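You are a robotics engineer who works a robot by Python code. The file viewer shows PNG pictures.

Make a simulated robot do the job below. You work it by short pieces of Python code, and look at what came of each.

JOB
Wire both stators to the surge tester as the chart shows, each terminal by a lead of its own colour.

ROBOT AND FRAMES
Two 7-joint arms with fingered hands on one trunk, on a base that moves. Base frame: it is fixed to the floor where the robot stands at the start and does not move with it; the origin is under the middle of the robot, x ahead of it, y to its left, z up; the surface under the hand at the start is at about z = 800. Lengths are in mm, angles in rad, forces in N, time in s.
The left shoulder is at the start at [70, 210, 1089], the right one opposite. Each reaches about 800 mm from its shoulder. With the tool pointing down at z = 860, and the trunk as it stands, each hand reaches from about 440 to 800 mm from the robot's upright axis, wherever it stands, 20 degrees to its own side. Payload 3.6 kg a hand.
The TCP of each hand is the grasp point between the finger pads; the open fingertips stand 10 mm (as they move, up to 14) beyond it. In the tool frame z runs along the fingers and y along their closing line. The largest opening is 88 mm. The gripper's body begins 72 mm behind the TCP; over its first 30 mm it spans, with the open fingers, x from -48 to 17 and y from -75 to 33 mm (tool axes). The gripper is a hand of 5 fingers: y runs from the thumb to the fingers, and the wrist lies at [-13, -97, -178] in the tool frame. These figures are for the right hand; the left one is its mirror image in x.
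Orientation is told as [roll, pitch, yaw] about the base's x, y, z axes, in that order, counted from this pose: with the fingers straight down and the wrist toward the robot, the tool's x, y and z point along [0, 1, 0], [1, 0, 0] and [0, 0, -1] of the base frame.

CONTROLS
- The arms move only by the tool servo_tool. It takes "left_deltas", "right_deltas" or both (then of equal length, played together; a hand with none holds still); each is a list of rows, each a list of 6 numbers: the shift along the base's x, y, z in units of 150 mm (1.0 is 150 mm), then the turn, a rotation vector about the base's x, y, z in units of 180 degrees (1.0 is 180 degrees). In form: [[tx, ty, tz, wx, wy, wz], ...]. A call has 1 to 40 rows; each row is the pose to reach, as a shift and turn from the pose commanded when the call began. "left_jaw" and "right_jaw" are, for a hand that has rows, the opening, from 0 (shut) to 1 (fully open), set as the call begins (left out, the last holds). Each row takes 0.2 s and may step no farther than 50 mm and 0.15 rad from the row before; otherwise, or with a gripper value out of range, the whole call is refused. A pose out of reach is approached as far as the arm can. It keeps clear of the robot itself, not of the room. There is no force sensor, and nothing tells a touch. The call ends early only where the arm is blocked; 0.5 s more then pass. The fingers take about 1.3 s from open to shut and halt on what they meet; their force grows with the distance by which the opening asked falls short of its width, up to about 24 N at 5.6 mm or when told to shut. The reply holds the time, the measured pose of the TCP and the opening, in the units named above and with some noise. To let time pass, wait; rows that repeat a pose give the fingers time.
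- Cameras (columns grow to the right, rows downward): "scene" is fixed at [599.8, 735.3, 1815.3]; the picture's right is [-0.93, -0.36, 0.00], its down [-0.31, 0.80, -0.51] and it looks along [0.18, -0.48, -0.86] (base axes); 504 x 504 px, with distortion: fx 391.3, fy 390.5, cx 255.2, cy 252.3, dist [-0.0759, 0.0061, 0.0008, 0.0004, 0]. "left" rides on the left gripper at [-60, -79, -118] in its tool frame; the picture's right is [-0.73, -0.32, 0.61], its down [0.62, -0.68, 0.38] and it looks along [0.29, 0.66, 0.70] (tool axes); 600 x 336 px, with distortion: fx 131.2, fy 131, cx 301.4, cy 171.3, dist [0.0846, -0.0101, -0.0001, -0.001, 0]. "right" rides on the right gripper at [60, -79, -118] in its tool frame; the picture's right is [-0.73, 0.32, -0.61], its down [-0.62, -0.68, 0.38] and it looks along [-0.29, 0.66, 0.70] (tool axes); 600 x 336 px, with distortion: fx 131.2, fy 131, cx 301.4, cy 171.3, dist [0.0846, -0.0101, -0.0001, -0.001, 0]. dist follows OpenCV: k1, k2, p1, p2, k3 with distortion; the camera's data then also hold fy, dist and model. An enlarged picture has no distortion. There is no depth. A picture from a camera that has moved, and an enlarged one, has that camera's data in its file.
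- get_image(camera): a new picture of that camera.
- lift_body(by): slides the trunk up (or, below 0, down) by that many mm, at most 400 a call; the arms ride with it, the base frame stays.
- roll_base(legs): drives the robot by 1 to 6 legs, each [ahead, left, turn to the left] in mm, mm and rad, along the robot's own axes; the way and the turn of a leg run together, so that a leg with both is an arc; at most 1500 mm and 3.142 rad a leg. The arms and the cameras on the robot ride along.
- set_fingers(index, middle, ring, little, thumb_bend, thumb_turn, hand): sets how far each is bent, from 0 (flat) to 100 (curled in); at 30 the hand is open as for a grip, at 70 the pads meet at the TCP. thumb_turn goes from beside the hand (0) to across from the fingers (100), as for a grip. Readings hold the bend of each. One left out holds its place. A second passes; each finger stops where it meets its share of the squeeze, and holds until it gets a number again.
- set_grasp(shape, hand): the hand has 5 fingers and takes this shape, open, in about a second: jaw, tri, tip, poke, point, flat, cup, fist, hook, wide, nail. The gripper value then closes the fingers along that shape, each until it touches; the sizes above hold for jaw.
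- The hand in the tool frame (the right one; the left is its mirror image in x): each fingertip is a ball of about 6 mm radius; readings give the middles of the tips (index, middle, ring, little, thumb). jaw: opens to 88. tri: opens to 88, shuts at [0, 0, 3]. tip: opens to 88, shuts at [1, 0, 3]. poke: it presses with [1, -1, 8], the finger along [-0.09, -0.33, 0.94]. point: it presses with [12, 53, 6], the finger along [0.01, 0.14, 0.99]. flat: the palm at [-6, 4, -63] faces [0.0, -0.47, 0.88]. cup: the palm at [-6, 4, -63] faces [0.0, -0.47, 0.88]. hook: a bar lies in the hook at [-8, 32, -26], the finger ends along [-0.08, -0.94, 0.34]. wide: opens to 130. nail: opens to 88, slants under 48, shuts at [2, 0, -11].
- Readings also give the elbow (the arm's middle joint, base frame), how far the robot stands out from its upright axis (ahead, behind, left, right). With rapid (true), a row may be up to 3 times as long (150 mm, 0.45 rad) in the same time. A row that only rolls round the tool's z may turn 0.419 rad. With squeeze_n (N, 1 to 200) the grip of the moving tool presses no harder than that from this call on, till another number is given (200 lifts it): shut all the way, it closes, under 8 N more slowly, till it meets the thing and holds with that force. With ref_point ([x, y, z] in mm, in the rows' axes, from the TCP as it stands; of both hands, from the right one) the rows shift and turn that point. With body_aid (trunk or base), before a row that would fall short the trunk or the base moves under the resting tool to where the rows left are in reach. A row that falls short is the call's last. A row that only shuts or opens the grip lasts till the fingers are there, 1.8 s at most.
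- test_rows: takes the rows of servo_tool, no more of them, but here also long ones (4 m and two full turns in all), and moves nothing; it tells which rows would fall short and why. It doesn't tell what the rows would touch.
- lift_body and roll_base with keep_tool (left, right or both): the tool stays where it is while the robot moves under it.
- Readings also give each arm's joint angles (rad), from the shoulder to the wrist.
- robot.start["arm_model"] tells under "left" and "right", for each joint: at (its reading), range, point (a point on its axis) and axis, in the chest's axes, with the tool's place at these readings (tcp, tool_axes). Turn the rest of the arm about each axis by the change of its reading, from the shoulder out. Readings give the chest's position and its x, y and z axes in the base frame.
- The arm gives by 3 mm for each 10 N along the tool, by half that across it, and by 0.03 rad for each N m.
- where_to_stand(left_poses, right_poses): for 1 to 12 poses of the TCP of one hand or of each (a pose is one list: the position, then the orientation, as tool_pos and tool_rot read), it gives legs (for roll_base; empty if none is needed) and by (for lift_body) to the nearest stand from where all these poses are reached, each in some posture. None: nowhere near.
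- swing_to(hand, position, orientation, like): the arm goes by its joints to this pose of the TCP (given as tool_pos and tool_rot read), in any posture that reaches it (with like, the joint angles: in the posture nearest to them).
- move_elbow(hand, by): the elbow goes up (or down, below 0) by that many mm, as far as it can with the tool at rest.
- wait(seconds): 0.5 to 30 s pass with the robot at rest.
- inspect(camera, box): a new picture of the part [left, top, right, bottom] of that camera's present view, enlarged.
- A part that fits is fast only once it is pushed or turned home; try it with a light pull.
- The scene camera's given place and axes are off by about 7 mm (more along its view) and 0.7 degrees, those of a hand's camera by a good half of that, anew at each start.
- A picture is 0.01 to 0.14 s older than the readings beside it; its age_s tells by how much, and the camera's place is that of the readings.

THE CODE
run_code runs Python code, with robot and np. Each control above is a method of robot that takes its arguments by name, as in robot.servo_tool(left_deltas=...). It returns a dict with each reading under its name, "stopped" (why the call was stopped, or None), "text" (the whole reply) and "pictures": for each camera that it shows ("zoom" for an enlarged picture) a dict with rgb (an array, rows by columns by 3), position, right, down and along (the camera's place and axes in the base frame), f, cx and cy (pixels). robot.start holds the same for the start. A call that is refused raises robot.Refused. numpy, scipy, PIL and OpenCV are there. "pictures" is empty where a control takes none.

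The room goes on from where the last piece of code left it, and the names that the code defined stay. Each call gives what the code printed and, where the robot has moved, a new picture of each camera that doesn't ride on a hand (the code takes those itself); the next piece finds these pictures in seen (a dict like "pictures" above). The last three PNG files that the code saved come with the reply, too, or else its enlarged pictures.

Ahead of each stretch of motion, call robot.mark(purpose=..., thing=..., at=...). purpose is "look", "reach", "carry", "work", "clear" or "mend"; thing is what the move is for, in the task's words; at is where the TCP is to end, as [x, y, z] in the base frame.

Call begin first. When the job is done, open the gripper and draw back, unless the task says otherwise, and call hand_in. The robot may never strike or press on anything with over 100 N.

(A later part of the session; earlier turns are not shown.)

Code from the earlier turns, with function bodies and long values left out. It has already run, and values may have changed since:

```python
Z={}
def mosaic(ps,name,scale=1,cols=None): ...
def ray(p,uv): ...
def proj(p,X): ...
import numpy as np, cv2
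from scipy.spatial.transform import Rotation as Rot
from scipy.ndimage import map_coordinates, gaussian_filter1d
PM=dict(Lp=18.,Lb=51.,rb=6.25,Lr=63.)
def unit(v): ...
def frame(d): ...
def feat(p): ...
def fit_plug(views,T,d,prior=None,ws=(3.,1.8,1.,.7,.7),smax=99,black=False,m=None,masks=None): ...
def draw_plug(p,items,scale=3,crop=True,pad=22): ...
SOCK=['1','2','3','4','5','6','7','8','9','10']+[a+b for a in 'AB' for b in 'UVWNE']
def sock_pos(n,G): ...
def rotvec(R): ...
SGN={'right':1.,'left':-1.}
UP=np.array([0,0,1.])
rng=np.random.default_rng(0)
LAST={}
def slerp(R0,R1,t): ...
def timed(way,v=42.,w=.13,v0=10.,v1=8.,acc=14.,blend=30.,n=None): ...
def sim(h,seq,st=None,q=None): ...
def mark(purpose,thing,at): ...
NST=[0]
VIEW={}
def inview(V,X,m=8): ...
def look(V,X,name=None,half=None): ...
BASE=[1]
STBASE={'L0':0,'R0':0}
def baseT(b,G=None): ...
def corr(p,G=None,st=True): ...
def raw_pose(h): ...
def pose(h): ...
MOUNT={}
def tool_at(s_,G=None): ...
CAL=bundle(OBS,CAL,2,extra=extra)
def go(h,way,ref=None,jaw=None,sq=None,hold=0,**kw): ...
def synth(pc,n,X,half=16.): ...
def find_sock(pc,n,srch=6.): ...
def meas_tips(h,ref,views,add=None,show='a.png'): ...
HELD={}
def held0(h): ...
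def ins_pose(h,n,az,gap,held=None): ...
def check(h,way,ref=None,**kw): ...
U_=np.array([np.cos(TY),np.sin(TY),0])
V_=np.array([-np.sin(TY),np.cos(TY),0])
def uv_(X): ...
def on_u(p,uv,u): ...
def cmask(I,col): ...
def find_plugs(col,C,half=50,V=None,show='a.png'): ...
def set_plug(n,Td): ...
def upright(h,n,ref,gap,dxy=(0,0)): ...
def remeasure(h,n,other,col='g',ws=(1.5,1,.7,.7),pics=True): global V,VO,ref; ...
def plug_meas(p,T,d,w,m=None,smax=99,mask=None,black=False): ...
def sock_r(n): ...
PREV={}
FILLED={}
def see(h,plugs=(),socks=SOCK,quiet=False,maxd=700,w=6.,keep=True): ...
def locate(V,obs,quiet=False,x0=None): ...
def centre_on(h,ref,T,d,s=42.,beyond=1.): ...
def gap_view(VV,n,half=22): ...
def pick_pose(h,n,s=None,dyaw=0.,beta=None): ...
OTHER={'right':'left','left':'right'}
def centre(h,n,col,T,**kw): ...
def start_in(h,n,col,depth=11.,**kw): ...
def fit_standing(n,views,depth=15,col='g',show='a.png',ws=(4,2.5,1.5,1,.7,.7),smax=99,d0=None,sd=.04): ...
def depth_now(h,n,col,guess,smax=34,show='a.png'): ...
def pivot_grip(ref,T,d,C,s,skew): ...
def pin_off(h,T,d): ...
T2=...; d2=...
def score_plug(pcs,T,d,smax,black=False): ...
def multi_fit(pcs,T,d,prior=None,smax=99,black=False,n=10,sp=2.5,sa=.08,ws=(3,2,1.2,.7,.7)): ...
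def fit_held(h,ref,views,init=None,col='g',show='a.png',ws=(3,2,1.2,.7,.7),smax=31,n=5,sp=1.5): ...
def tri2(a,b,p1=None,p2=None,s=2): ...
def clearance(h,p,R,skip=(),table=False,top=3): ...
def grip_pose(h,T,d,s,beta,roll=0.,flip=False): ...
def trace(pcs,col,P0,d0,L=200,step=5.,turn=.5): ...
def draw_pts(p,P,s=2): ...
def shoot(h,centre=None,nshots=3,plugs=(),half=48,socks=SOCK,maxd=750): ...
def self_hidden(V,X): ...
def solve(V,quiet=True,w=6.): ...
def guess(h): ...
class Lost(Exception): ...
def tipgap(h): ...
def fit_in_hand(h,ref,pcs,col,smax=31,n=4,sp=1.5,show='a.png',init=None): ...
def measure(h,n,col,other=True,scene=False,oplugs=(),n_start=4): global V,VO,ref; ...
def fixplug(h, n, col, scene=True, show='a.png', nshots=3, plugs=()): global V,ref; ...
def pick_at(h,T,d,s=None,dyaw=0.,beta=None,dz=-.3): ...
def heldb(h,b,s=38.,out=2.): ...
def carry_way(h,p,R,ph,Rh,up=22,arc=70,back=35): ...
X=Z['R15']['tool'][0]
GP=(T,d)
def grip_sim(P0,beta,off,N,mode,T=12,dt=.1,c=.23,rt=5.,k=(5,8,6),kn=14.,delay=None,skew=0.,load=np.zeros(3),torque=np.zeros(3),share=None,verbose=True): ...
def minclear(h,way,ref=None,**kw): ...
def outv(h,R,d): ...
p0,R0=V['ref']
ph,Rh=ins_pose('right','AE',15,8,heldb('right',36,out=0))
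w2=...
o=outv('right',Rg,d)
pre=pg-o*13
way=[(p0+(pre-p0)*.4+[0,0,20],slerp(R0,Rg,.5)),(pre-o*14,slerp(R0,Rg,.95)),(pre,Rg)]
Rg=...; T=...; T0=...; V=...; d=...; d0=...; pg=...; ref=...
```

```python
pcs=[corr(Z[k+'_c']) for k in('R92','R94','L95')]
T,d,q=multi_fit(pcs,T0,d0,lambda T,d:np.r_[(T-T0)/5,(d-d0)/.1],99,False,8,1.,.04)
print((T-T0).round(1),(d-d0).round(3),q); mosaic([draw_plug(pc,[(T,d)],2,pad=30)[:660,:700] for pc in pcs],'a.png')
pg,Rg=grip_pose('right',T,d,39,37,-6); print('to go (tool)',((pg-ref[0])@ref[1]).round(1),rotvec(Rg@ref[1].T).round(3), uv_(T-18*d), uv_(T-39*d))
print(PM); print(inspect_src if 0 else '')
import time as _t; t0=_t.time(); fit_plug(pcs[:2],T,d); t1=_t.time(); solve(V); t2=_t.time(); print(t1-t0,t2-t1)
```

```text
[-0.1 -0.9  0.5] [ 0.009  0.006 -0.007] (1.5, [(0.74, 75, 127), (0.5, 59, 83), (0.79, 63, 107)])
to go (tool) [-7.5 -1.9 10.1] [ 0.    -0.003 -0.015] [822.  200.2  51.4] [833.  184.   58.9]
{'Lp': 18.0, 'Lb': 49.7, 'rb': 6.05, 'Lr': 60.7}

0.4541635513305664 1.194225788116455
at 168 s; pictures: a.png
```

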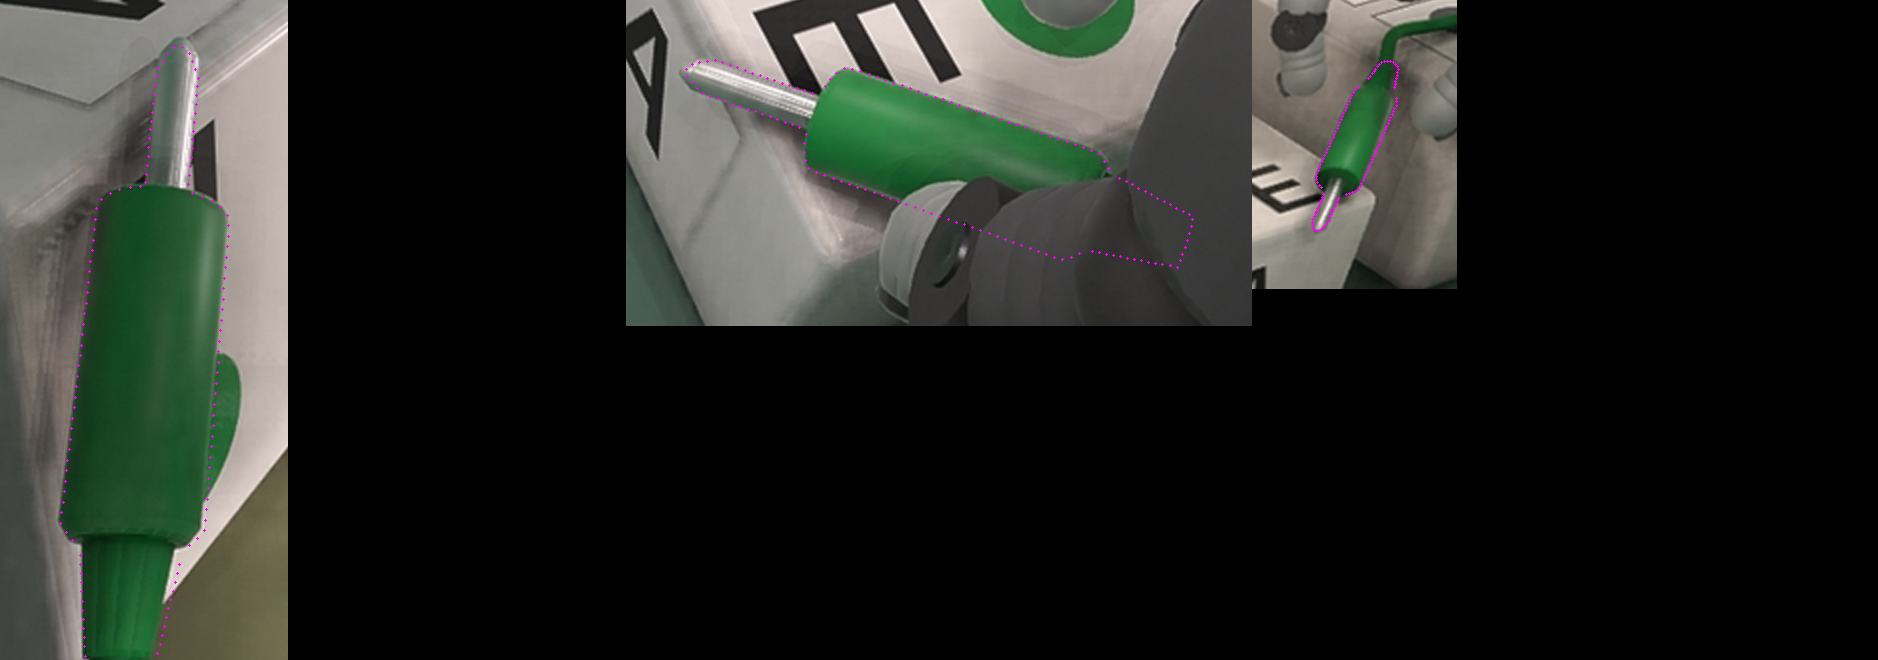

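```python
open('lib17.py','w').write('''
import time as _t
def pj(pc,X):
    if 'Rc' not in pc: pc['Rc']=np.stack([pc['right'],pc['down'],pc['along']],1)
    c=(X-pc['position'])@pc['Rc']; return np.stack([pc['cx']+pc['f']*c[...,0]/c[...,2],pc['cy']+pc.get('fy',pc['f'])*c[...,1]/c[...,2]],-1)
def contour(pc,T,d,smin=0.,smax=49.):
    # rows: s, r, phi, kind(0 pin,1 body), tangent ds, tangent dphi, outward sign hint
    c=pc['position']-(T-18*d); ax=c@d; cp=c-ax*d; D=np.linalg.norm(cp); e1=cp/D; e2=np.cross(d,e1); rb=PM['rb']; pb=np.arccos(rb/D); pp=np.arccos(2/D); L=[]
    hid=18-(rb-0)*max(0,-ax)/D-.8
    for sg in(1,-1):
        s=np.arange(max(3.5,smin+1.),hid,.8); L.append(np.c_[s,2+0*s,sg*pp+0*s,0*s,1+0*s,0*s,0*s])
        s=np.arange(19.5,smax,.8); L.append(np.c_[s,rb+0*s,sg*pb+0*s,1+0*s,1+0*s,0*s,0*s])
        if smin<1: s=np.array([1.2,1.8,2.4]); L.append(np.c_[s,1.05+(s-.6)*.396,sg*pp+0*s,0*s,1+0*s,0*s,.396+0*s])
    ph=np.radians(np.arange(-72,73,8.)); ph=ph if ax<0 else np.pi+ph[abs(np.sin(ph))>.42]
    L.append(np.c_[18+0*ph,rb-.15+0*ph,ph,1+0*ph,0*ph,1+0*ph,0*ph])
    if smin<1: ph=np.array([-.5,0,.5])+(0 if ax<0 else np.pi); L.append(np.c_[-.1+0*ph,.5+0*ph,ph,0*ph,0*ph,1+0*ph,0*ph])
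    A=np.concatenate(L); Q=np.c_[A[:,0],A[:,1]*np.cos(A[:,2]),A[:,1]*np.sin(A[:,2])]
    r2=A[:,1]+.1*A[:,6]; p2=A[:,2]+.02*A[:,5]; Q2=np.c_[A[:,0]+.1*A[:,4],r2*np.cos(p2),r2*np.sin(p2)]; B=np.stack([-d,e1,e2])
    U=pj(pc,T+Q@B); t=pj(pc,T+Q2@B)-U; N=np.c_[t[:,1],-t[:,0]]; N/=np.linalg.norm(N,axis=1)[:,None]+1e-12
    inn=pj(pc,T-np.outer(A[:,0]+3*A[:,5],d)); N*=np.sign(((U-inn)*N).sum(1)+1e-9)[:,None]
    return T+Q@B,U,N,A[:,3]>0,A[:,0]
def edges2(pc,U,N,w,lum):
    F=feat(pc); st=max(.3,w/14); t=np.arange(-w-2*st,w+2.01*st,st); P=(U[:,None,:]+t[None,:,None]*N[:,None,:]).astype(np.float32)
    Vv=cv2.remap(F,P[...,0],P[...,1],cv2.INTER_LINEAR,borderMode=cv2.BORDER_REPLICATE); G=gaussian_filter1d(Vv,max(1,.55/st),axis=1,order=1)/st; G[...,3]*=lum[:,None]
    g=np.sqrt((G*G).sum(2)); g[:,:2]=0; g[:,-2:]=0; i=(g*np.exp(-.5*(t/(1.2*w))**2)).argmax(1); k=np.arange(len(i)); H,W=F.shape[:2]
    ok=(U[:,0]>2)&(U[:,0]<W-3)&(U[:,1]>2)&(U[:,1]<H-3)&(i>2)&(i<len(t)-3); j=np.clip(i,1,len(t)-2); a,b,c=g[k,j-1],g[k,j],g[k,j+1]
    return t[i]+st*np.clip(.5*(a-c)/np.minimum(a-2*b+c,-1e-6),-.5,.5),b*ok
def body_mask(pc,col):
    k='m_'+col
    if k not in pc: pc[k]=cmask(pc['rgb'],col)
    return pc[k]
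def ffit(pcs,T,d,prior,col,smin=0.,smax=34.,ws=(3,1.6,.9,.6),shift=.25):
    T=np.array(T,float); d=unit(d); n=len(pcs); sh=np.zeros((n,2)); smax=np.broadcast_to(smax,n)
    for wmm in ws:
        a,b=frame(d); M=[]; C=T-20*d
        for k,pc in enumerate(pcs):
            X,U,N,body,s=contour(pc,T,d,smin,smax[k]); sc=pc['f']/((C-pc['position'])@pc['along']); U=U+sh[k]*sc
            o,g=edges2(pc,U,N,max(2.,wmm*sc),np.where(body&(col!='k'),.5,1.5)); wt=np.minimum(g/.1,1)*(g>.03)
            m=body_mask(pc,col); Pin=np.round(U+(o-max(2,.9*sc))[:,None]*N).astype(int); ins=m[np.clip(Pin[:,1],0,m.shape[0]-1),np.clip(Pin[:,0],0,m.shape[1]-1)]; wt*=np.where(body,np.where(ins,1,.25 if col=='k' else .1),np.where(ins&(col!='k'),.3,1))
            J=np.zeros((len(X),5+2*n)); ax=(X-C)@d; U0=pj(pc,X); ra=(X-C)@a; rb_=(X-C)@b
            for j,dX in enumerate([np.array([1.,0,0]),np.array([0,1.,0]),np.array([0,0,1.]),(np.outer(ax,a)-np.outer(ra,d))/20,(np.outer(ax,b)-np.outer(rb_,d))/20]): J[:,j]=((pj(pc,X+.1*dX)-U0)*N).sum(1)*10
            J[:,5+2*k:7+2*k]=N*sc; M.append((J,o,wt,sc,body))
        un=lambda x:(lambda dd:(C+x[:3]+20*dd,dd))(unit(d+a*x[3]/20+b*x[4]/20))
        r0=prior(T,d); Jp=np.stack([(prior(*un(np.eye(5)[j]*.1))-r0)*10 for j in range(5)],1); H0=np.zeros((5+2*n,)*2); H0[:5,:5]=Jp.T@Jp; g0=np.zeros(5+2*n); g0[:5]=-Jp.T@r0
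        for k in range(n): w_=1/(shift if k else .01)**2; H0[5+2*k,5+2*k]=H0[6+2*k,6+2*k]=w_; g0[5+2*k:7+2*k]=-w_*sh[k]
        x=np.zeros(5+2*n)
        for it in range(7):
            H=H0.copy(); gg=g0.copy()
            for J,o,wt,sc,_ in M:
                c=max(.6,wmm*sc*.6/(1+it)); e=o-J@x; W=wt**2/(1+(e/c)**2)/max(.8,c)**2/2; H+=J.T@(J*W[:,None]); gg+=J.T@(W*o)
            x=np.linalg.solve(H,gg)
        T,d=un(x); sh+=x[5:].reshape(n,2)
    q=[float((wt*np.exp(-.5*((o-J@x)/max(.7,.17*sc))**2)).sum()/len(o)) for J,o,wt,sc,_ in M]; Ci=np.linalg.inv(H); Jt=np.c_[np.eye(3),a,b]
    return T,d,q,np.sqrt(np.diag(Jt@Ci[:5,:5]@Jt.T))
def mfit(pcs,inits,prior,col,smin=0.,smax=34.,**kw):
    R_=[]
    for T,d in inits:
        try: r=ffit(pcs,T,d,prior,col,smin,smax,**kw)
        except Exception as e: continue
        R_.append((sum(r[2])-.004*np.sum(prior(r[0],r[1])**2),r))
    return max(R_,key=lambda t:t[0])[1]
def drawc(pc,T,d,smin=0,smax=34,scale=2,pad=70,extra=()):
    I=cv2.resize(pc['rgb'],None,fx=scale,fy=scale,interpolation=cv2.INTER_CUBIC); U=(contour(pc,T,d,smin,smax)[1]+.5)*scale-.5
    for u in U: cv2.circle(I,(int(round(u[0])),int(round(u[1]))),1,(255,0,255),-1)
    for X in extra:
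        u=(pj(pc,X)+.5)*scale-.5; cv2.drawMarker(I,(int(round(u[0])),int(round(u[1]))),(0,255,255),cv2.MARKER_CROSS,9,1)
    lo=np.maximum(U.min(0)-pad*scale,0).astype(int); hi=(U.max(0)+pad*scale).astype(int); return I[lo[1]:hi[1],lo[0]:hi[0]][:620,:760]
def vshot(h,X,half=48):
    NST[0]+=1; st='%s%d'%(h[0].upper(),NST[0]); W={k:v for k,v in VIEW[h].items() if k in('rgb','f','fy','cx','cy','dist','model','cam')}; p,R=raw_pose(h); m,Rm=MOUNT[h]; Rc=R@Rm
    W.update(position=p+R@m,right=Rc[:,0],down=Rc[:,1],along=Rc[:,2],station=st,tool=(p,R)); CAL['st:'+st]=PREV.get(h,np.zeros(6)).copy(); STBASE[st]=BASE[0]
    z=look(W,X,st,half); return z
def anchor(z,n,srch=5.,others=1):
    # shift the camera so that socket n (and a neighbour) sits where it is seen
    k='st:'+z['station']; pc=corr(z); S=sock_pos(n,CAL); near=sorted([m for m in SOCK if m!=n and m not in FILLED and inview(pc,sock_pos(m,CAL),25)],key=lambda m:np.linalg.norm(sock_pos(m,CAL)-S))[:3]; got=[]
    for m in [n]+near:
        if len(got)>others: break
        try: f=find_sock(pc,m,srch)
        except Exception: f=None
        if f and f[1]>.5 and f[2]>=30 and abs(f[3]-1)<.07 and f[4]<4.5:
            o,dv=ray(pc,f[0]); X=sock_pos(m,CAL); Pm=np.eye(3)-np.outer(dv,dv); got.append((m,Pm,Pm@(X-o),(f[2]/64)**2/(.12 if m==n else .2)**2))
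    if not got: return pc,[]
    H=np.eye(3)/1.2**2+sum(w*P for m,P,e,w in got); t=np.linalg.solve(H,sum(w*e for m,P,e,w in got)); CAL[k][:3]+=baseT(STBASE[z['station']])[0].T@t
    return corr(z),[(m,round(float(np.linalg.norm(P@t-e)),2)) for m,P,e,w in got]
def in_hand(h,ref,T,d):
    p,R=ref; Tt,dt=(T-p)@R,d@R; s=(Tt-[0,0,3])@dt; c=Tt-s*dt-[0,0,3]; be=np.arctan2(dt[2],SGN[h]*dt[0]); out=-SGN[h]*c[0]*np.sin(be)+c[2]*np.cos(be)
    return Tt,dt,dict(beta=round(np.degrees(be),1),skew=round(np.degrees(np.arcsin(dt[1])),1),s=round(s,1),out=round(out,1),y=round(c[1],1),gap=round(tipgap(h),1))
LOG=[]
def quick(h,n,col,other=True,wide=False,depth=None,show='a.png',held=True,smax=31.):
    global ref,QP,QS
    if held and tipgap(h)<14: raise Lost('pinch is empty')
    p,R=guess(h); Tt,dt=HELD[h]; S=sock_pos(n,CAL); X=(p+R@(Tt-22*dt)+S)/2 if depth is None else S+[0,0,14]; t0=_t.time()
    zs=[vshot(h,X,46)]
    if other: zs.append(vshot(OTHER[h],X,46))
    t1=_t.time(); A=[anchor(z,n) for z in zs]; pcs=[a[0] for a in A]; ref=tool_at(zs[0]['station']); p,R=ref; PREV[h]=CAL['st:'+zs[0]['station']].copy()
    if other: PREV[OTHER[h]]=CAL['st:'+zs[1]['station']].copy()
    tp=LAST[h+'_fingertips']; C=p+R@np.array([0,(tp[0][1]+tp[4][1])/2-.5,3.]); T0,d0=p+R@Tt,R@dt; s0=(T0-C)@d0; P0=T0-s0*d0; yv=R[:,1]; o0=np.cross(yv,d0)
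    if depth is None:
        def prior(T,d): e=np.cross(C-T,d); return np.r_[(T-T0)/15,(d-d0)/.4,(e@np.cross(yv,d))/.7,(e@yv)/4,max(0,S[2]-3-T[2])/2]
        inits=[(P0+(s0+ds)*dd,dd) for db,ds in (((0,0),(.11,0),(-.11,0),(0,-3.5),(.22,-2),(-.22,-2)) if wide else ((0,0),(0,-2.5))) for dd in [unit(d0+db*o0)]]; smin=max(0,S[2]-T0[2])
    else:
        def prior(T,d): e=T+(S[2]-T[2])/d[2]*d-S; return np.r_[e[:2]/.3,d[:2]/.08,(S[2]-T[2]-depth)/15]
        dd=unit(S-P0) if held else -UP; inits=[(S+k*dd,dd) for k in np.unique(np.clip(depth+np.array([0,-3.,-6,-9,3]),1,17.7))]; smin=max(1.5,depth)
    T,d,q,sd=mfit(pcs,inits,prior,col,smin,smax); Tt,dt,info=in_hand(h,ref,T,d)
    if held and min(q)>.2: HELD[h]=(Tt,dt)
    QP=pcs; QS=(T,d,smin,smax,S); LOG.append((LAST['time_s'],n,info)); t2=_t.time()
    print('  t',LAST['time_s'],*['%s %s'%kv for kv in info.items()],'| tip-socket u,v,z',np.array([(T-S)@U_,(T-S)@V_,(T-S)[2]]).round(2),'top leans',np.degrees([-d@U_,-d@V_]).round(1),'q',np.round(q,2),'sd',sd.round(2),[a[1] for a in A],'%.1f+%.1fs'%(t1-t0,t2-t1))
    return T,d,q
def showq(name='a.png'): T,d,smin,smax,S=QS; mosaic([drawc(pc,T,d,smin,smax,extra=[S]) for pc in QP],name)
''');exec(open('lib17.py').read())
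pcs=[corr(Z[k+'_c']) for k in('R94','L95')]
for rep in range(2):
    t0=_t.time(); r=mfit(pcs,[(T+rng.normal(0,1.5,3),unit(d+rng.normal(0,.05,3))) for i in range(3)],lambda T_,d_:np.r_[(T_-T)/15,(d_-d)/.4],'g',0,[34,48]); print(_t.time()-t0,(r[0]-T).round(2),(r[1]-d).round(3),r[2],r[3].round(2))
t0=_t.time(); z=vshot('right',sock_pos('AE',CAL)); t1=_t.time(); pc,g=anchor(z,'AE'); print(t1-t0,_t.time()-t1,g,(tool_at(z['station'])[0]-ref[0]).round(2))
mosaic([drawc(pc_,r[0],r[1],0,48) for pc_ in pcs],'a.png')
```

```text
0.13246846199035645 [ 1.23  0.2  -1.34] [ 0.034  0.011 -0.042] [0.524083547557582, 0.5381378635946508] [0.24 0.16 0.39]
0.0874030590057373 [ 1.25  0.21 -1.37] [ 0.034  0.011 -0.043] [0.5238882484168654, 0.5366378571484003] [0.24 0.16 0.4 ]
1.0389306545257568 0.22849488258361816 [('AE', 0.01), ('AN', 0.02)] [-0.01  0.04 -0.03]
at 168 s; pictures: a.png
```

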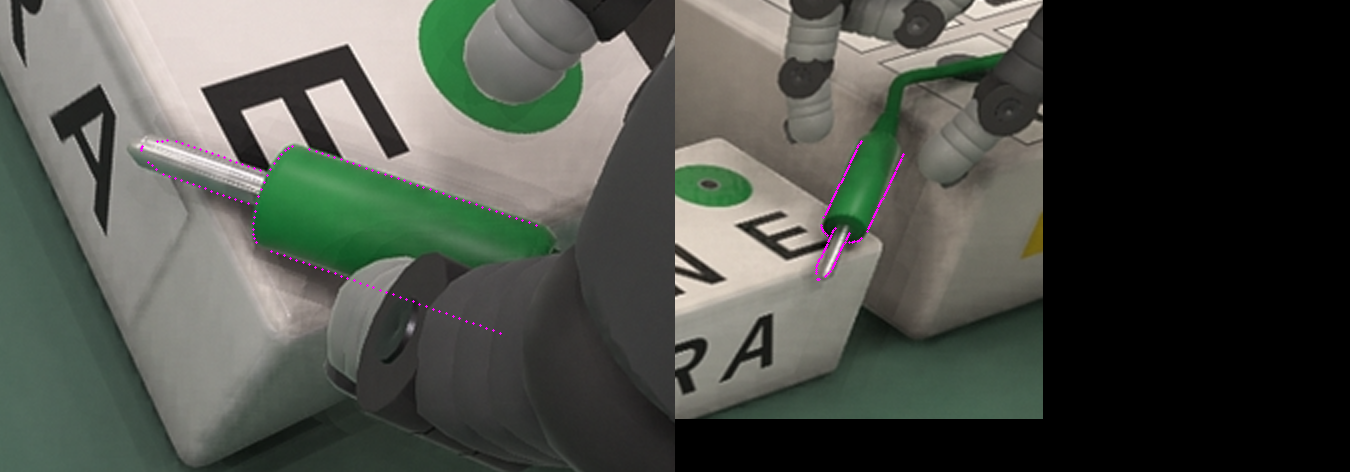

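```python
Tm,dm=(T+r[0])/2,unit(d+r[1]); pg,Rg=grip_pose('right',Tm,dm,39,38,-6)
go('right',[(pg,Rg)],ref,hold=1,v=7,v0=5,v1=2)
zs=[vshot('right',Tm-22*dm),vshot('left',Tm-22*dm)]; A=[anchor(z,'AE') for z in zs]; pcs=[a[0] for a in A]; ref=tool_at(zs[0]['station']); PREV['right']=CAL['st:'+zs[0]['station']].copy()
T,d,q,sd=mfit(pcs,[(Tm+rng.normal(0,1,3)*(i>0),dm) for i in range(5)],lambda T_,d_:np.r_[(T_-Tm)/3,(d_-dm)/.06],'g',0,[34,48])
print([a[1] for a in A],(T-Tm).round(1),q,in_hand('right',ref,T,d)[2]); mosaic([drawc(pc_,T,d,0,48) for pc_ in pcs],'a.png')
```

```text
rows 3 off [0.4 0.9 0.9] [0.003 0.01  0.004] right t 168.9 p [766.6 375.  860.4] w 21.6 tips [0.0, 16.5, 4.0] [-0.3, -17.9, 3.4] elbow [ 575.   71. 1191.] q [ 1.97  0.14 -2.58  1.34  0.28  0.22  2.3 ] chest z 1092.5 stopped None
[[('AE', 0.03)], [('AE', 0.01), ('AN', 0.04)]] [ 0.9 -0.2 -1.1] [0.5648139790491011, 0.5916787996699954] {'beta': np.float64(42.2), 'skew': np.float64(0.7), 's': np.float64(39.1), 'out': np.float64(-1.2), 'y': np.float64(-1.4), 'gap': 34.4}
at 169 s; pictures: scene, a.png
```

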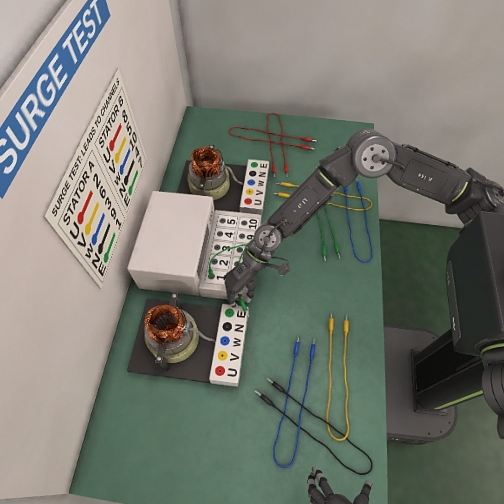

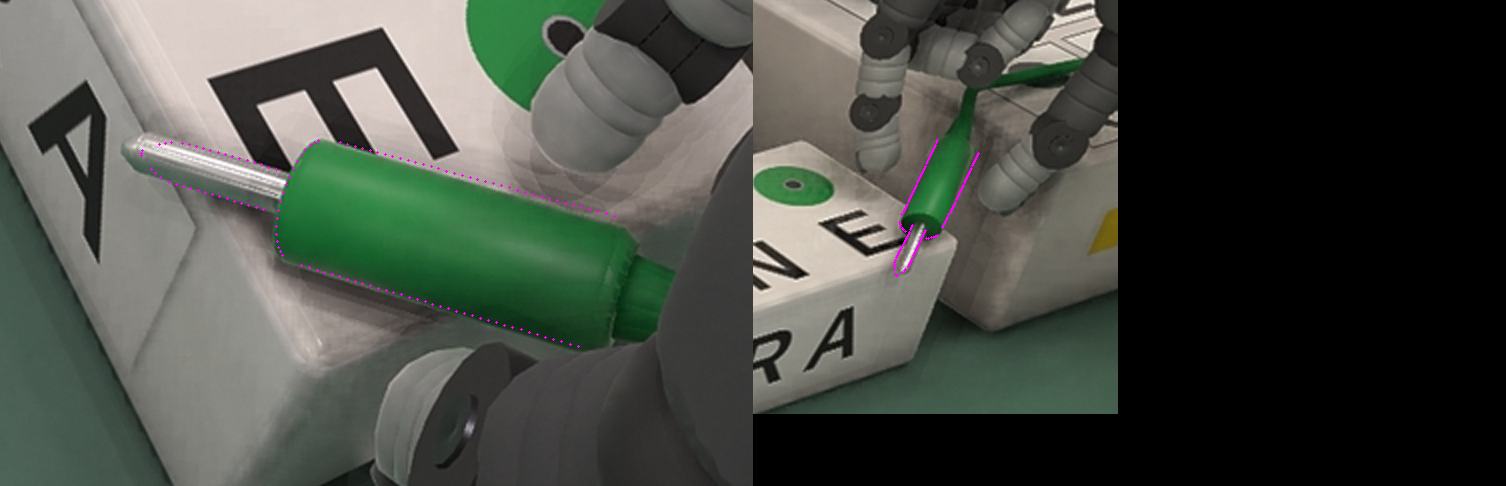

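```python
rs=[]
for i in range(40):
    dd=unit(dm+rng.normal(0,.1,3)); TT=Tm-18*dm+18*dd+rng.normal(0,1.2,3)
    try: rs.append(ffit(pcs,TT,dd,lambda T_,d_:np.r_[(T_-Tm)/8,(d_-dm)/.3],'g',0,[48,48]))
    except Exception as e: pass
rs.sort(key=lambda r:-sum(r[2]))
for r in rs[:4]+rs[10:12]: print((r[0]-Tm).round(1),np.round(r[2],2),{k:float(v) for k,v in in_hand('right',ref,r[0],r[1])[2].items()})
T,d=rs[0][:2]; mosaic([drawc(pc_,T,d,0,48) for pc_ in pcs],'a.png')
```

```text
[-0.2  0.7  1.7] [0.47 0.62] {'beta': 35.6, 'skew': 1.0, 's': 39.3, 'out': 0.2, 'y': -1.3, 'gap': 34.4}
[ 0.8 -0.  -1.2] [0.5  0.57] {'beta': 41.4, 'skew': 0.8, 's': 39.3, 'out': -0.7, 'y': -1.3, 'gap': 34.4}
[ 0.8 -0.  -1.2] [0.5  0.56] {'beta': 41.3, 'skew': 0.7, 's': 39.3, 'out': -0.6, 'y': -1.3, 'gap': 34.4}
[ 0.4  0.3 -0.9] [0.54 0.52] {'beta': 38.8, 'skew': 0.1, 's': 39.7, 'out': 0.7, 'y': -0.9, 'gap': 34.4}
[-0.4  0.7  2. ] [0.43 0.6 ] {'beta': 35.0, 'skew': 0.5, 's': 39.4, 'out': 0.2, 'y': -1.1, 'gap': 34.4}
[-0.4  0.7  2. ] [0.43 0.6 ] {'beta': 35.0, 'skew': 0.5, 's': 39.4, 'out': 0.2, 'y': -1.1, 'gap': 34.4}
at 169 s; pictures: a.png
```

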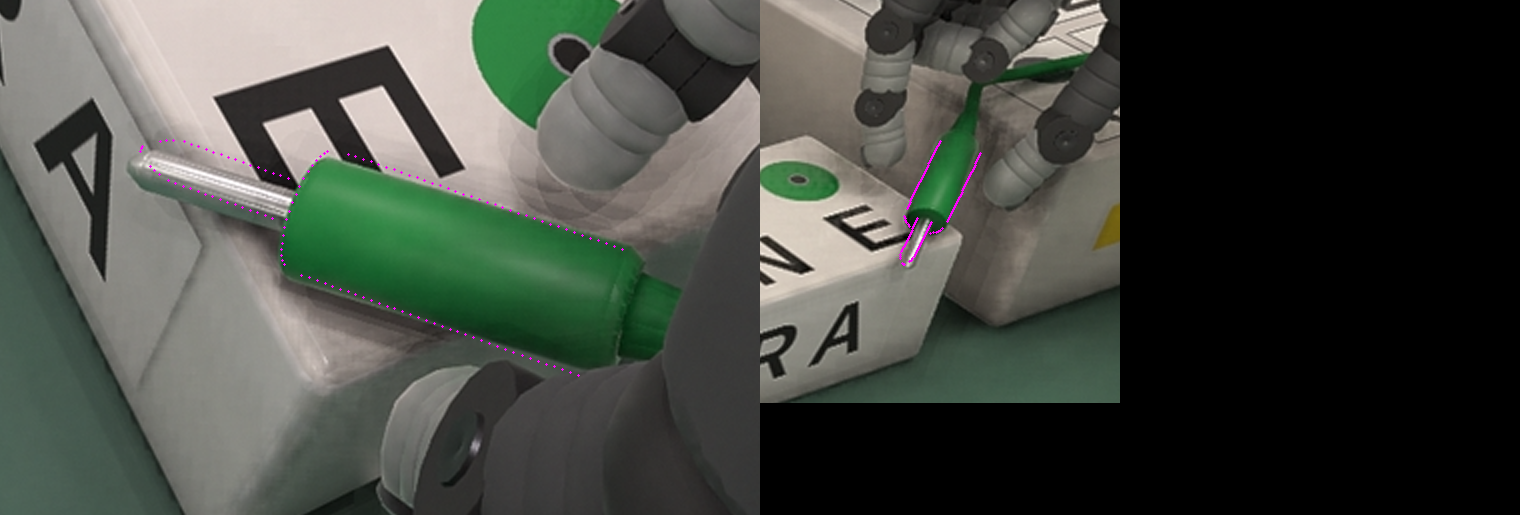

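```python
X=T+rng.normal(0,10,(3,3)); print(pj(pcs[0],X)-proj(pcs[0],X), {k:(v if np.ndim(v)==0 else np.shape(v)) for k,v in pcs[0].items()})
T2,d2,q2=multi_fit(pcs,Tm,dm,lambda T_,d_:np.r_[(T_-Tm)/8,(d_-dm)/.3],99,False,10,1.5,.08); print((T2-Tm).round(1),q2,in_hand('right',ref,T2,d2)[2])
r1=mfit(pcs[:1],[(Tm+rng.normal(0,1,3),unit(dm+rng.normal(0,.06,3))) for i in range(10)],lambda T_,d_:np.r_[(T_-Tm)/8,(d_-dm)/.3],'g',0,48); print((r1[0]-Tm).round(1),r1[2:],in_hand('right',ref,r1[0],r1[1])[2])
mosaic([drawc(pcs[0],T2,d2,0,48),drawc(pcs[1],T2,d2,0,48,scale=4,pad=30),drawc(pcs[0],r1[0],r1[1],0,48),drawc(pcs[1],r1[0],r1[1],0,48,scale=4,pad=30)],'a.png',1,2)
```

```text
Traceback (most recent call last):
  File "code118", line 1, in <module>
    X=T+rng.normal(0,10,(3,3)); print(pj(pcs[0],X)-proj(pcs[0],X), {k:(v if np.ndim(v)==0 else np.shape(v)) for k,v in pcs[0].items()})
                                                                            ~~~~~~~^^^
ValueError: setting an array element with a sequence. The requested array has an inhomogeneous shape after 2 dimensions. The detected shape was (2, 3) + inhomogeneous part.
at 169 s; pictures: none, as the robot has not moved
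```

```python
X=T+rng.normal(0,10,(3,3)); print(pj(pcs[0],X)-proj(pcs[0],X), list(pcs[0]))
T2,d2,q2=multi_fit(pcs,Tm,dm,lambda T_,d_:np.r_[(T_-Tm)/8,(d_-dm)/.3],99,False,10,1.5,.08); print((T2-Tm).round(1),q2,in_hand('right',ref,T2,d2)[2])
r1=mfit(pcs[:1],[(Tm+rng.normal(0,1,3),unit(dm+rng.normal(0,.06,3))) for i in range(10)],lambda T_,d_:np.r_[(T_-Tm)/8,(d_-dm)/.3],'g',0,48); print((r1[0]-Tm).round(1),r1[2:],in_hand('right',ref,r1[0],r1[1])[2])
mosaic([drawc(pcs[0],T2,d2,0,48),drawc(pcs[1],T2,d2,0,48,scale=4,pad=30),drawc(pcs[0],r1[0],r1[1],0,48),drawc(pcs[1],r1[0],r1[1],0,48,scale=4,pad=30)],'a.png',1,2)
```

```text
[[-0.00000028  0.00000015]
 [-0.00000023  0.00000017]
 [-0.00000012  0.00000015]] ['position', 'right', 'down', 'along', 'f', 'cx', 'cy', 'age_s', 'rgb', 'cam', 'station', 'tool', 'Rc', 'feat', 'm_g']
[-0.2  0.5 -0.9] (1.12, [(0.83, 63, 115), (0.56, 72, 104)]) {'beta': np.float64(36.9), 'skew': np.float64(-1.1), 's': np.float64(40.2), 'out': np.float64(1.8), 'y': np.float64(-0.3), 'gap': 34.4}
[ 3.1  3.5 -7.2] ([0.7803000422332758], array([0.6515786 , 0.41973289, 0.94167727])) {'beta': np.float64(39.8), 'skew': np.float64(0.4), 's': np.float64(42.4), 'out': np.float64(6.1), 'y': np.float64(2.5), 'gap': 34.4}
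at 169 s; pictures: a.png
```

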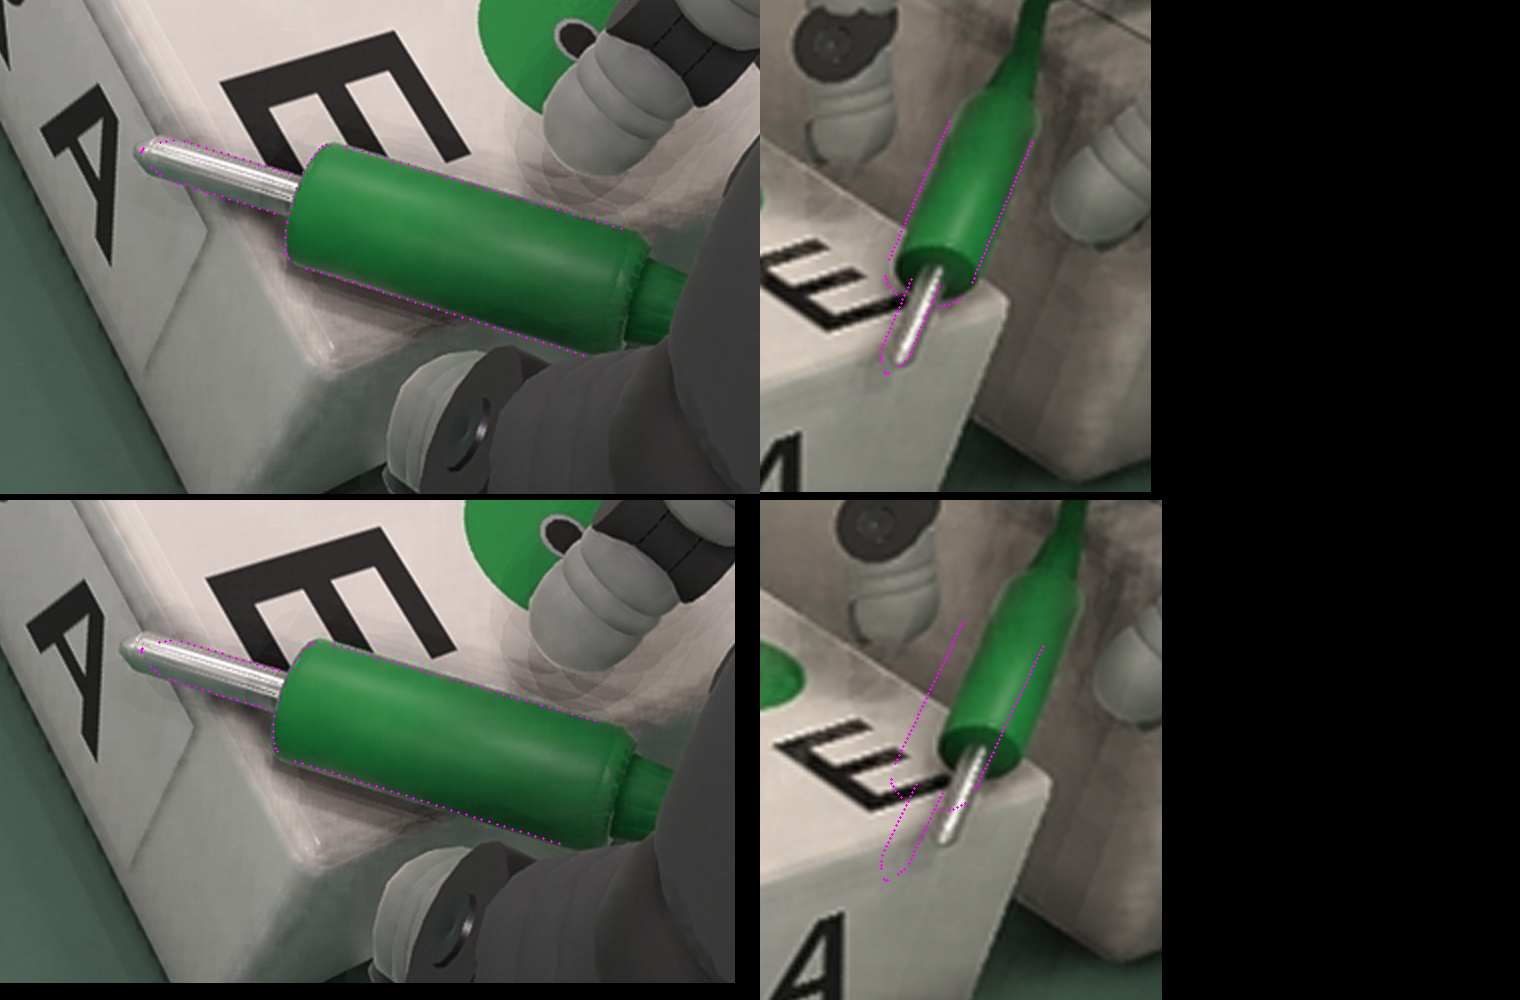

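```python
s=open('lib17.py').read()
s=s.replace("rb=PM['rb']; pb=np.arccos(rb/D); pp=np.arccos(2/D)","rb=CM['rb']; ep=CM['ep']; rp=CM['rp']; pb=np.arccos(rb/D); pp=np.arccos(2/D)")
s=s.replace("L.append(np.c_[s,2+0*s,","L.append(np.c_[s,rp+0*s,").replace("np.c_[s,1.05+(s-.6)*.396,","np.c_[s-ep,1.05+(s-.6)*.396,").replace("np.c_[-.1+0*ph,","np.c_[-.1-ep+0*ph,")
s="CM=dict(rb=6.05,ep=0.,rp=2.)\n"+s; open('lib17.py','w').write(s); LOG0=LOG; exec(s)
sets=[(pcs,Tm,dm),([corr(Z[k+'_c']) for k in('R94','L95')],Tm,dm),([corr(Z[k+'_c']) for k in('R92','L93')],Tm,dm)]
def ev(S_):
    P,T_,d_=S_; rg=np.random.default_rng(1)
    r=mfit(P,[(T_+rg.normal(0,.8,3),unit(d_+rg.normal(0,.04,3))) for i in range(6)],lambda a,b:np.r_[(a-T_)/8,(b-d_)/.3],'g',0,48); return r
for rb in(5.5,5.65,5.8,5.9,6.05):
    CM['rb']=rb; R_=[ev(S_) for S_ in sets]; print(rb,[np.round(r[2],2).tolist() for r in R_],[(r[0]-Tm).round(1).tolist() for r in R_])
```

```text
5.5 [[0.6, 0.72], [0.61, 0.73], [0.52, 0.71]] [[-0.6, -0.3, 0.2], [-0.6, -0.2, 0.4], [-1.3, -0.2, 1.0]]
5.65 [[0.73, 0.7], [0.66, 0.69], [0.6, 0.66]] [[-0.5, -0.3, 0.2], [-0.5, -0.2, 0.3], [-1.0, -0.1, 0.9]]
5.8 [[0.8, 0.66], [0.62, 0.63], [0.61, 0.6]] [[-0.2, -0.1, -0.2], [-0.1, -0.0, -0.0], [-0.6, 0.1, 0.7]]
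5.9 [[0.72, 0.58], [0.56, 0.59], [0.62, 0.56]] [[0.3, 0.2, -1.1], [0.4, 0.1, -0.5], [-0.5, 0.0, 0.7]]
6.05 [[0.54, 0.55], [0.51, 0.54], [0.56, 0.52]] [[0.4, 0.2, -0.8], [0.6, 0.1, -0.6], [-0.3, 0.1, 0.7]]
at 169 s; pictures: none, as the robot has not moved
```

```python
s=open('lib17.py').read()
a=s.index('def ffit'); b=s.index('def mfit')
s=s[:a]+'''def ffit(pcs,T,d,prior,col,smin=0.,smax=34.,ws=(3,1.6,.9,.6),shift=.25):
    T=np.array(T,float); d=unit(d); n=len(pcs); b0=np.array([0,0,-.6]); sh=np.tile(b0,(n,1)); smax=np.broadcast_to(smax,n); NP=5+3*n
    for wmm in ws:
        a,b=frame(d); M=[]; C=T-20*d
        for k,pc in enumerate(pcs):
            X,U,N,body,s=contour(pc,T,d,smin,smax[k]); sc=pc['f']/((C-pc['position'])@pc['along']); U=U+sh[k,:2]*sc+(sh[k,2]*body)[:,None]*N
            o,g=edges2(pc,U,N,max(2.,wmm*sc),np.where(body&(col!='k'),.5,1.5)); wt=np.minimum(g/.1,1)*(g>.03)
            m=body_mask(pc,col); Pin=np.round(U+(o-max(2,.9*sc))[:,None]*N).astype(int); ins=m[np.clip(Pin[:,1],0,m.shape[0]-1),np.clip(Pin[:,0],0,m.shape[1]-1)]; wt*=np.where(body,np.where(ins,1,.3 if col=='k' else .15),np.where(ins&(col!='k'),.3,.75))
            J=np.zeros((len(X),NP)); ax=(X-C)@d; U0=pj(pc,X); ra=(X-C)@a; rb_=(X-C)@b
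            for j,dX in enumerate([np.array([1.,0,0]),np.array([0,1.,0]),np.array([0,0,1.]),(np.outer(ax,a)-np.outer(ra,d))/20,(np.outer(ax,b)-np.outer(rb_,d))/20]): J[:,j]=((pj(pc,X+.1*dX)-U0)*N).sum(1)*10
            J[:,5+3*k:7+3*k]=N*sc; J[:,7+3*k]=body; M.append((J,o,wt,sc,body))
        un=lambda x:(lambda dd:(C+x[:3]+20*dd,dd))(unit(d+a*x[3]/20+b*x[4]/20))
        r0=prior(T,d); Jp=np.stack([(prior(*un(np.eye(5)[j]*.1))-r0)*10 for j in range(5)],1); H0=np.zeros((NP,NP)); H0[:5,:5]=Jp.T@Jp; g0=np.zeros(NP); g0[:5]=-Jp.T@r0
        for k in range(n):
            w_=1/np.array([shift if k else .01]*2+[.35])**2; i=5+3*k+np.arange(3); H0[i,i]=w_; g0[i]=-w_*(sh[k]-b0)
        x=np.zeros(NP)
        for it in range(7):
            H=H0.copy(); gg=g0.copy()
            for J,o,wt,sc,_ in M:
                c=max(.6,wmm*sc*.6/(1+it)); e=o-J@x; W=wt**2/(1+(e/c)**2)/max(.8,c*.5)**2/2; H+=J.T@(J*W[:,None]); gg+=J.T@(W*o)
            x=np.linalg.solve(H,gg)
        T,d=un(x); sh+=x[5:].reshape(n,3)
    q=[float((wt*np.exp(-.5*((o-J@x)/max(.7,.17*sc))**2)).sum()/len(o)) for J,o,wt,sc,_ in M]; Ci=np.linalg.inv(H); Jt=np.c_[np.eye(3),a,b]; CM['sh']=sh
    return T,d,q,np.sqrt(np.diag(Jt@Ci[:5,:5]@Jt.T))
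'''+s[b:]
s=s.replace("CM=dict(rb=6.05,ep=0.,rp=2.)","CM=dict(rb=5.92,ep=0.4,rp=2.)").replace("return Tt,dt,dict(beta=round(np.degrees(be),1),skew=round(np.degrees(np.arcsin(dt[1])),1),s=round(s,1),out=round(out,1),y=round(c[1],1),gap=round(tipgap(h),1))","return Tt,dt,{k:round(float(v),1) for k,v in dict(beta=np.degrees(be),skew=np.degrees(np.arcsin(dt[1])),s=s,out=out,y=c[1],gap=tipgap(h)).items()}")
open('lib17.py','w').write(s); exec(s)
R_=[]
for S_ in sets: r=ev(S_); R_.append(r); print(np.round(r[2],2),(r[0]-Tm).round(1),(r[1]-dm).round(3),r[3].round(2),CM['sh'].round(2).tolist())
T,d=R_[0][:2]; print(in_hand('right',ref,T,d)[2]); mosaic([drawc(pcs[0],T,d,0,48),drawc(pcs[1],T,d,0,48,scale=4,pad=30)],'a.png')
```

```text
[0.78 0.68] [-0.7 -0.1  0.2] [-0.021 -0.012  0.018] [0.23 0.16 0.36] [[-0.0, 0.0, -0.71], [-0.07, -0.12, -0.79]]
[0.61 0.68] [-0.8 -0.1  0.5] [-0.028 -0.017  0.025] [0.24 0.15 0.38] [[-0.0, 0.0, -0.95], [0.0, -0.05, -0.89]]
[0.59 0.67] [-1.2 -0.1  0.9] [-0.041 -0.021  0.042] [0.17 0.24 0.16] [[0.0, 0.0, -0.53], [-0.01, 0.01, -0.92]]
{'beta': 37.2, 'skew': -1.1, 's': 39.7, 'out': 0.4, 'y': -0.9, 'gap': 34.4}
at 169 s; pictures: a.png
```

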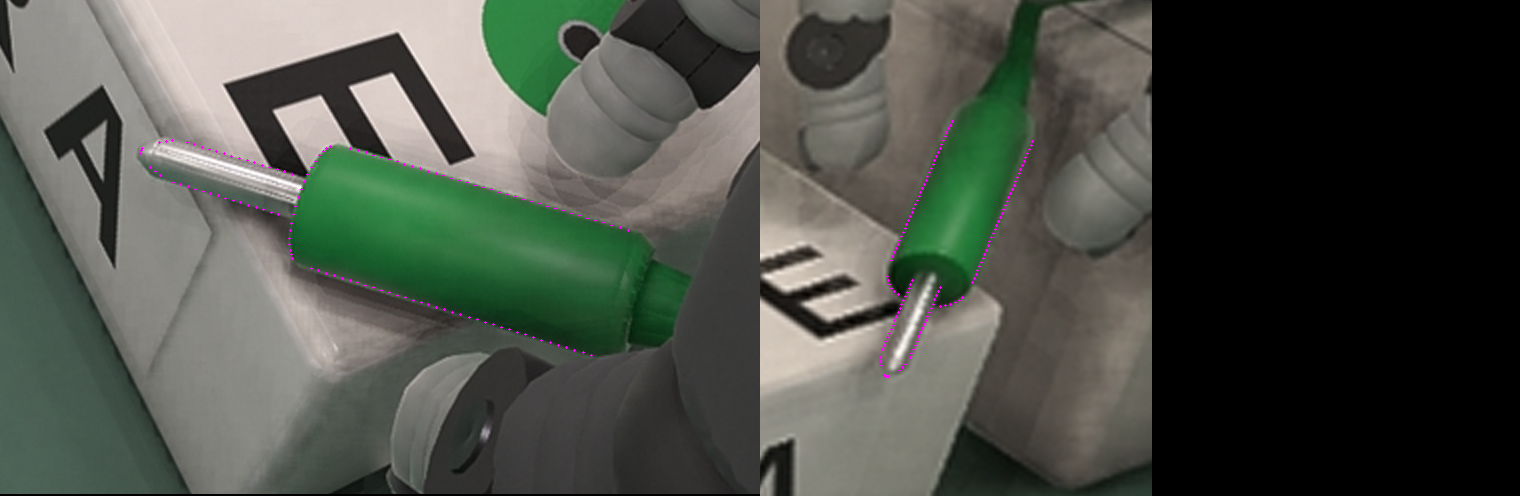

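```python
h='right'; HELD[h]=in_hand(h,ref,T,d)[:2]
go(h,[(ref[0]+[0,0,.01],ref[1])],ref,jaw=0,sq=6); print('gap',tipgap(h))
if 17<tipgap(h)<27:
    HELD[h]=heldb(h,34,39.5,.8); ph,Rh=ins_pose(h,'AE',18,8); pg,Rg=ref
    w2=[(pg+[0,0,22],slerp(Rg,Rh,.05)),((pg+ph)/2+[0,0,34],slerp(Rg,Rh,.55)),(ph+[0,0,9],slerp(Rg,Rh,.96)),(ph,Rh)]
    mark('carry','green lead, second plug, to stator A terminal E',ph-[0,0,26])
    go(h,w2,ref,v=36,w=.125,v0=7,acc=10,v1=3,hold=1)
    try: T,d,q=quick(h,'AE','g',wide=True); showq()
    except Lost as e: print('LOST',e)
```

```text
rows 1 off [-0.1 -0.5 -0.1] [ 0. -0.  0.] right t 170.1 p [766.5 374.5 860.3] w 6.9 tips [0.6, 9.0, 2.8] [-0.1, -11.3, 3.2] elbow [ 575.   71. 1191.] q [ 1.97  0.14 -2.58  1.34  0.28  0.22  2.3 ] chest z 1092.5 stopped None
gap 20.3
rows 19 off [-0.6 -1.  -0.7] [0.01  0.    0.003] right t 174.4 p [785.9 405.  892.4] w 3.9 tips [0.5, 9.4, 4.4] [-0.1, -11.3, 3.2] elbow [ 593.   -4. 1109.] q [ 1.66  0.42 -2.    1.44 -0.65  0.11  1.14] chest z 1092.5 stopped None
  t 174.4 beta 37.1 skew -2.0 s 40.1 out 0.4 y -0.2 gap 20.7 | tip-socket u,v,z [ 2.7  -1.59  6.52] top leans [-3.7  0.4] q [0.82 0.66] sd [0.17 0.31 0.1 ] [[('AE', 0.0), ('AN', 0.02)], [('AE', 0.0), ('AN', 0.0)]] 1.9+0.7s
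at 174 s; pictures: scene, a.png
```

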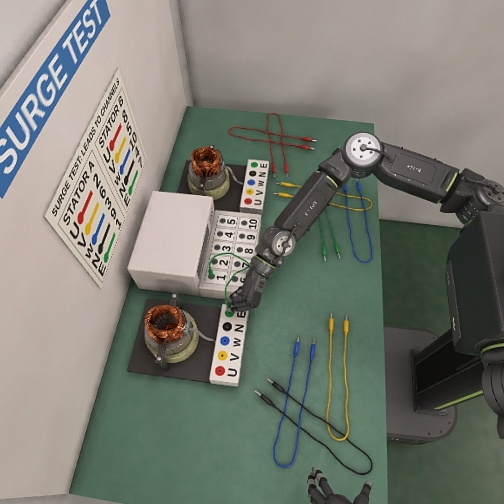

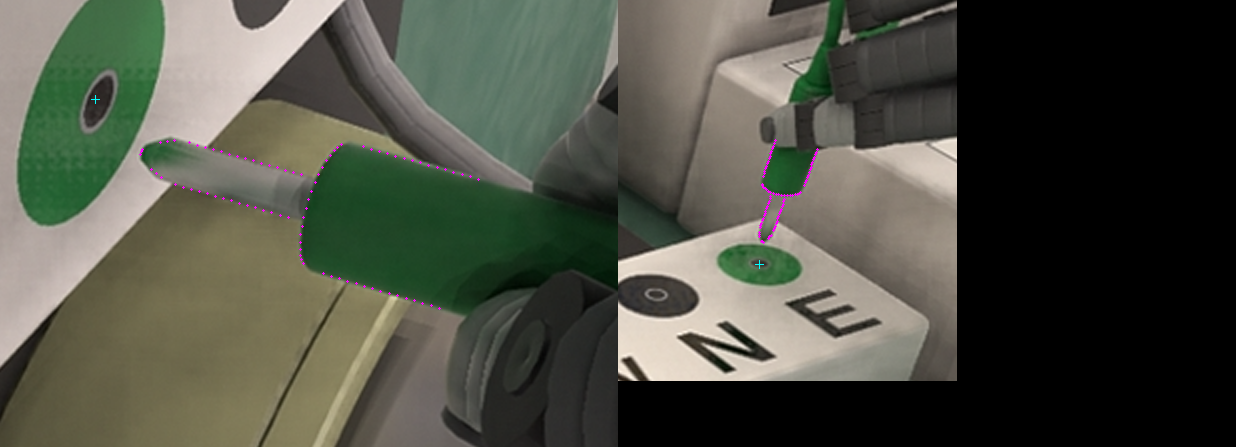

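```python
open('lib18.py','w').write('''
def aim(h,n,ref,gap,dxy=(0,0),rot=True):
    p,R=ref; Tt,dt=HELD[h]; d=R@dt; w=np.cross(d,-UP); R2=Rot.from_rotvec(w*(1. if rot else 0)).as_matrix()@R
    return sock_pos(n,CAL)+[dxy[0],dxy[1],gap]-R2@Tt,R2
''');exec(open('lib18.py').read())
go(h,[aim(h,'AE',ref,1.5)],ref,hold=1,v=6,v0=4,v1=2)
T,d,q=quick(h,'AE','g'); showq()
```

```text
rows 2 off [-1.6 -0.   2.2] [ 0.    -0.004  0.   ] right t 175.2 p [784.  406.2 889.8] w 3.9 tips [0.5, 9.4, 4.4] [-0.1, -11.3, 3.2] elbow [ 593.   -0. 1102.] q [ 1.64  0.41 -1.97  1.4  -0.68  0.18  1.2 ] chest z 1091.7 stopped None
  t 175.2 beta 37.1 skew -1.8 s 40.3 out 1.0 y 0.0 gap 20.7 | tip-socket u,v,z [-0.31  0.07  2.25] top leans [-0.  -0.2] q [0.79 0.74] sd [0.17 0.31 0.1 ] [[('AE', 0.05), ('AN', 0.12)], [('AE', 0.01), ('AN', 0.02)]] 1.7+0.6s
at 175 s; pictures: scene, a.png
```

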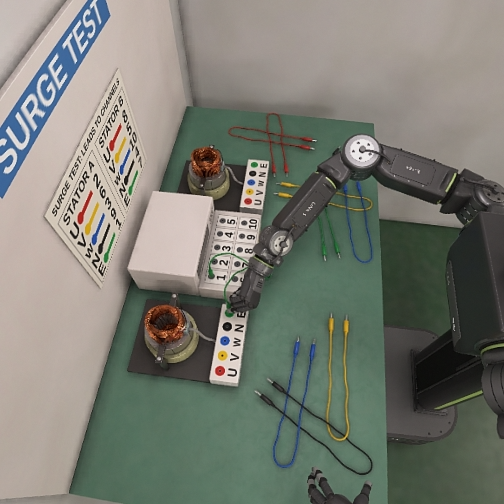

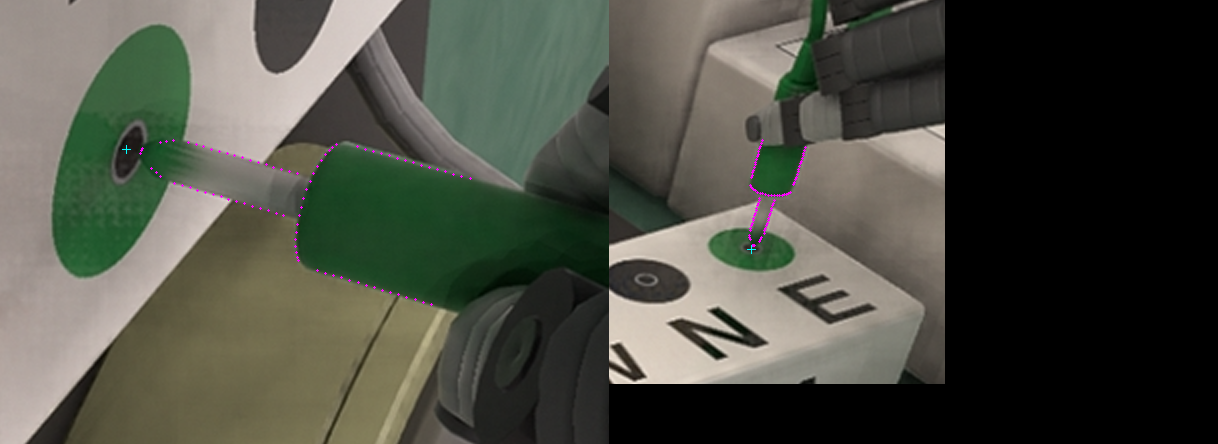

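```python
p1,R1=aim(h,'AE',ref,-4); p2=p1-[0,0,17.2]
mark('work','green plug into stator A terminal E',p2)
go(h,[(p1,R1),(p2,R1)],ref,sq=14,hold=1,v=6,v0=3,v1=3,acc=1.5,blend=0)
T,d,q=quick(h,'AE','g',depth=16); showq(); print('hand short of aim',(ref[0]-p2).round(1))
```

```text
rows 7 off [-0.5  1.4  4.4] [ 0.006 -0.002 -0.002] right t 176.8 p [783.8 407.8 870.8] w 3.9 tips [1.2, 7.7, 3.8] [-3.0, -10.2, 2.2] elbow [ 590.    2. 1081.] q [ 1.58  0.4  -1.94  1.38 -0.69  0.17  1.16] chest z 1091.8 stopped None
  t 176.8 beta 36.6 skew -4.4 s 36.9 out 0.9 y -0.1 gap 17.9 | tip-socket u,v,z [  0.18  -0.39 -12.75] top leans [-0.8  2.2] q [0.63 0.62] sd [0.39 0.52 0.16] [[('AE', 0.02), ('AN', 0.05)], [('AE', 0.04), ('AN', 0.09)]] 1.9+0.5s
hand short of aim [-0.5  1.1  4.9]
at 177 s; pictures: scene, a.png
```

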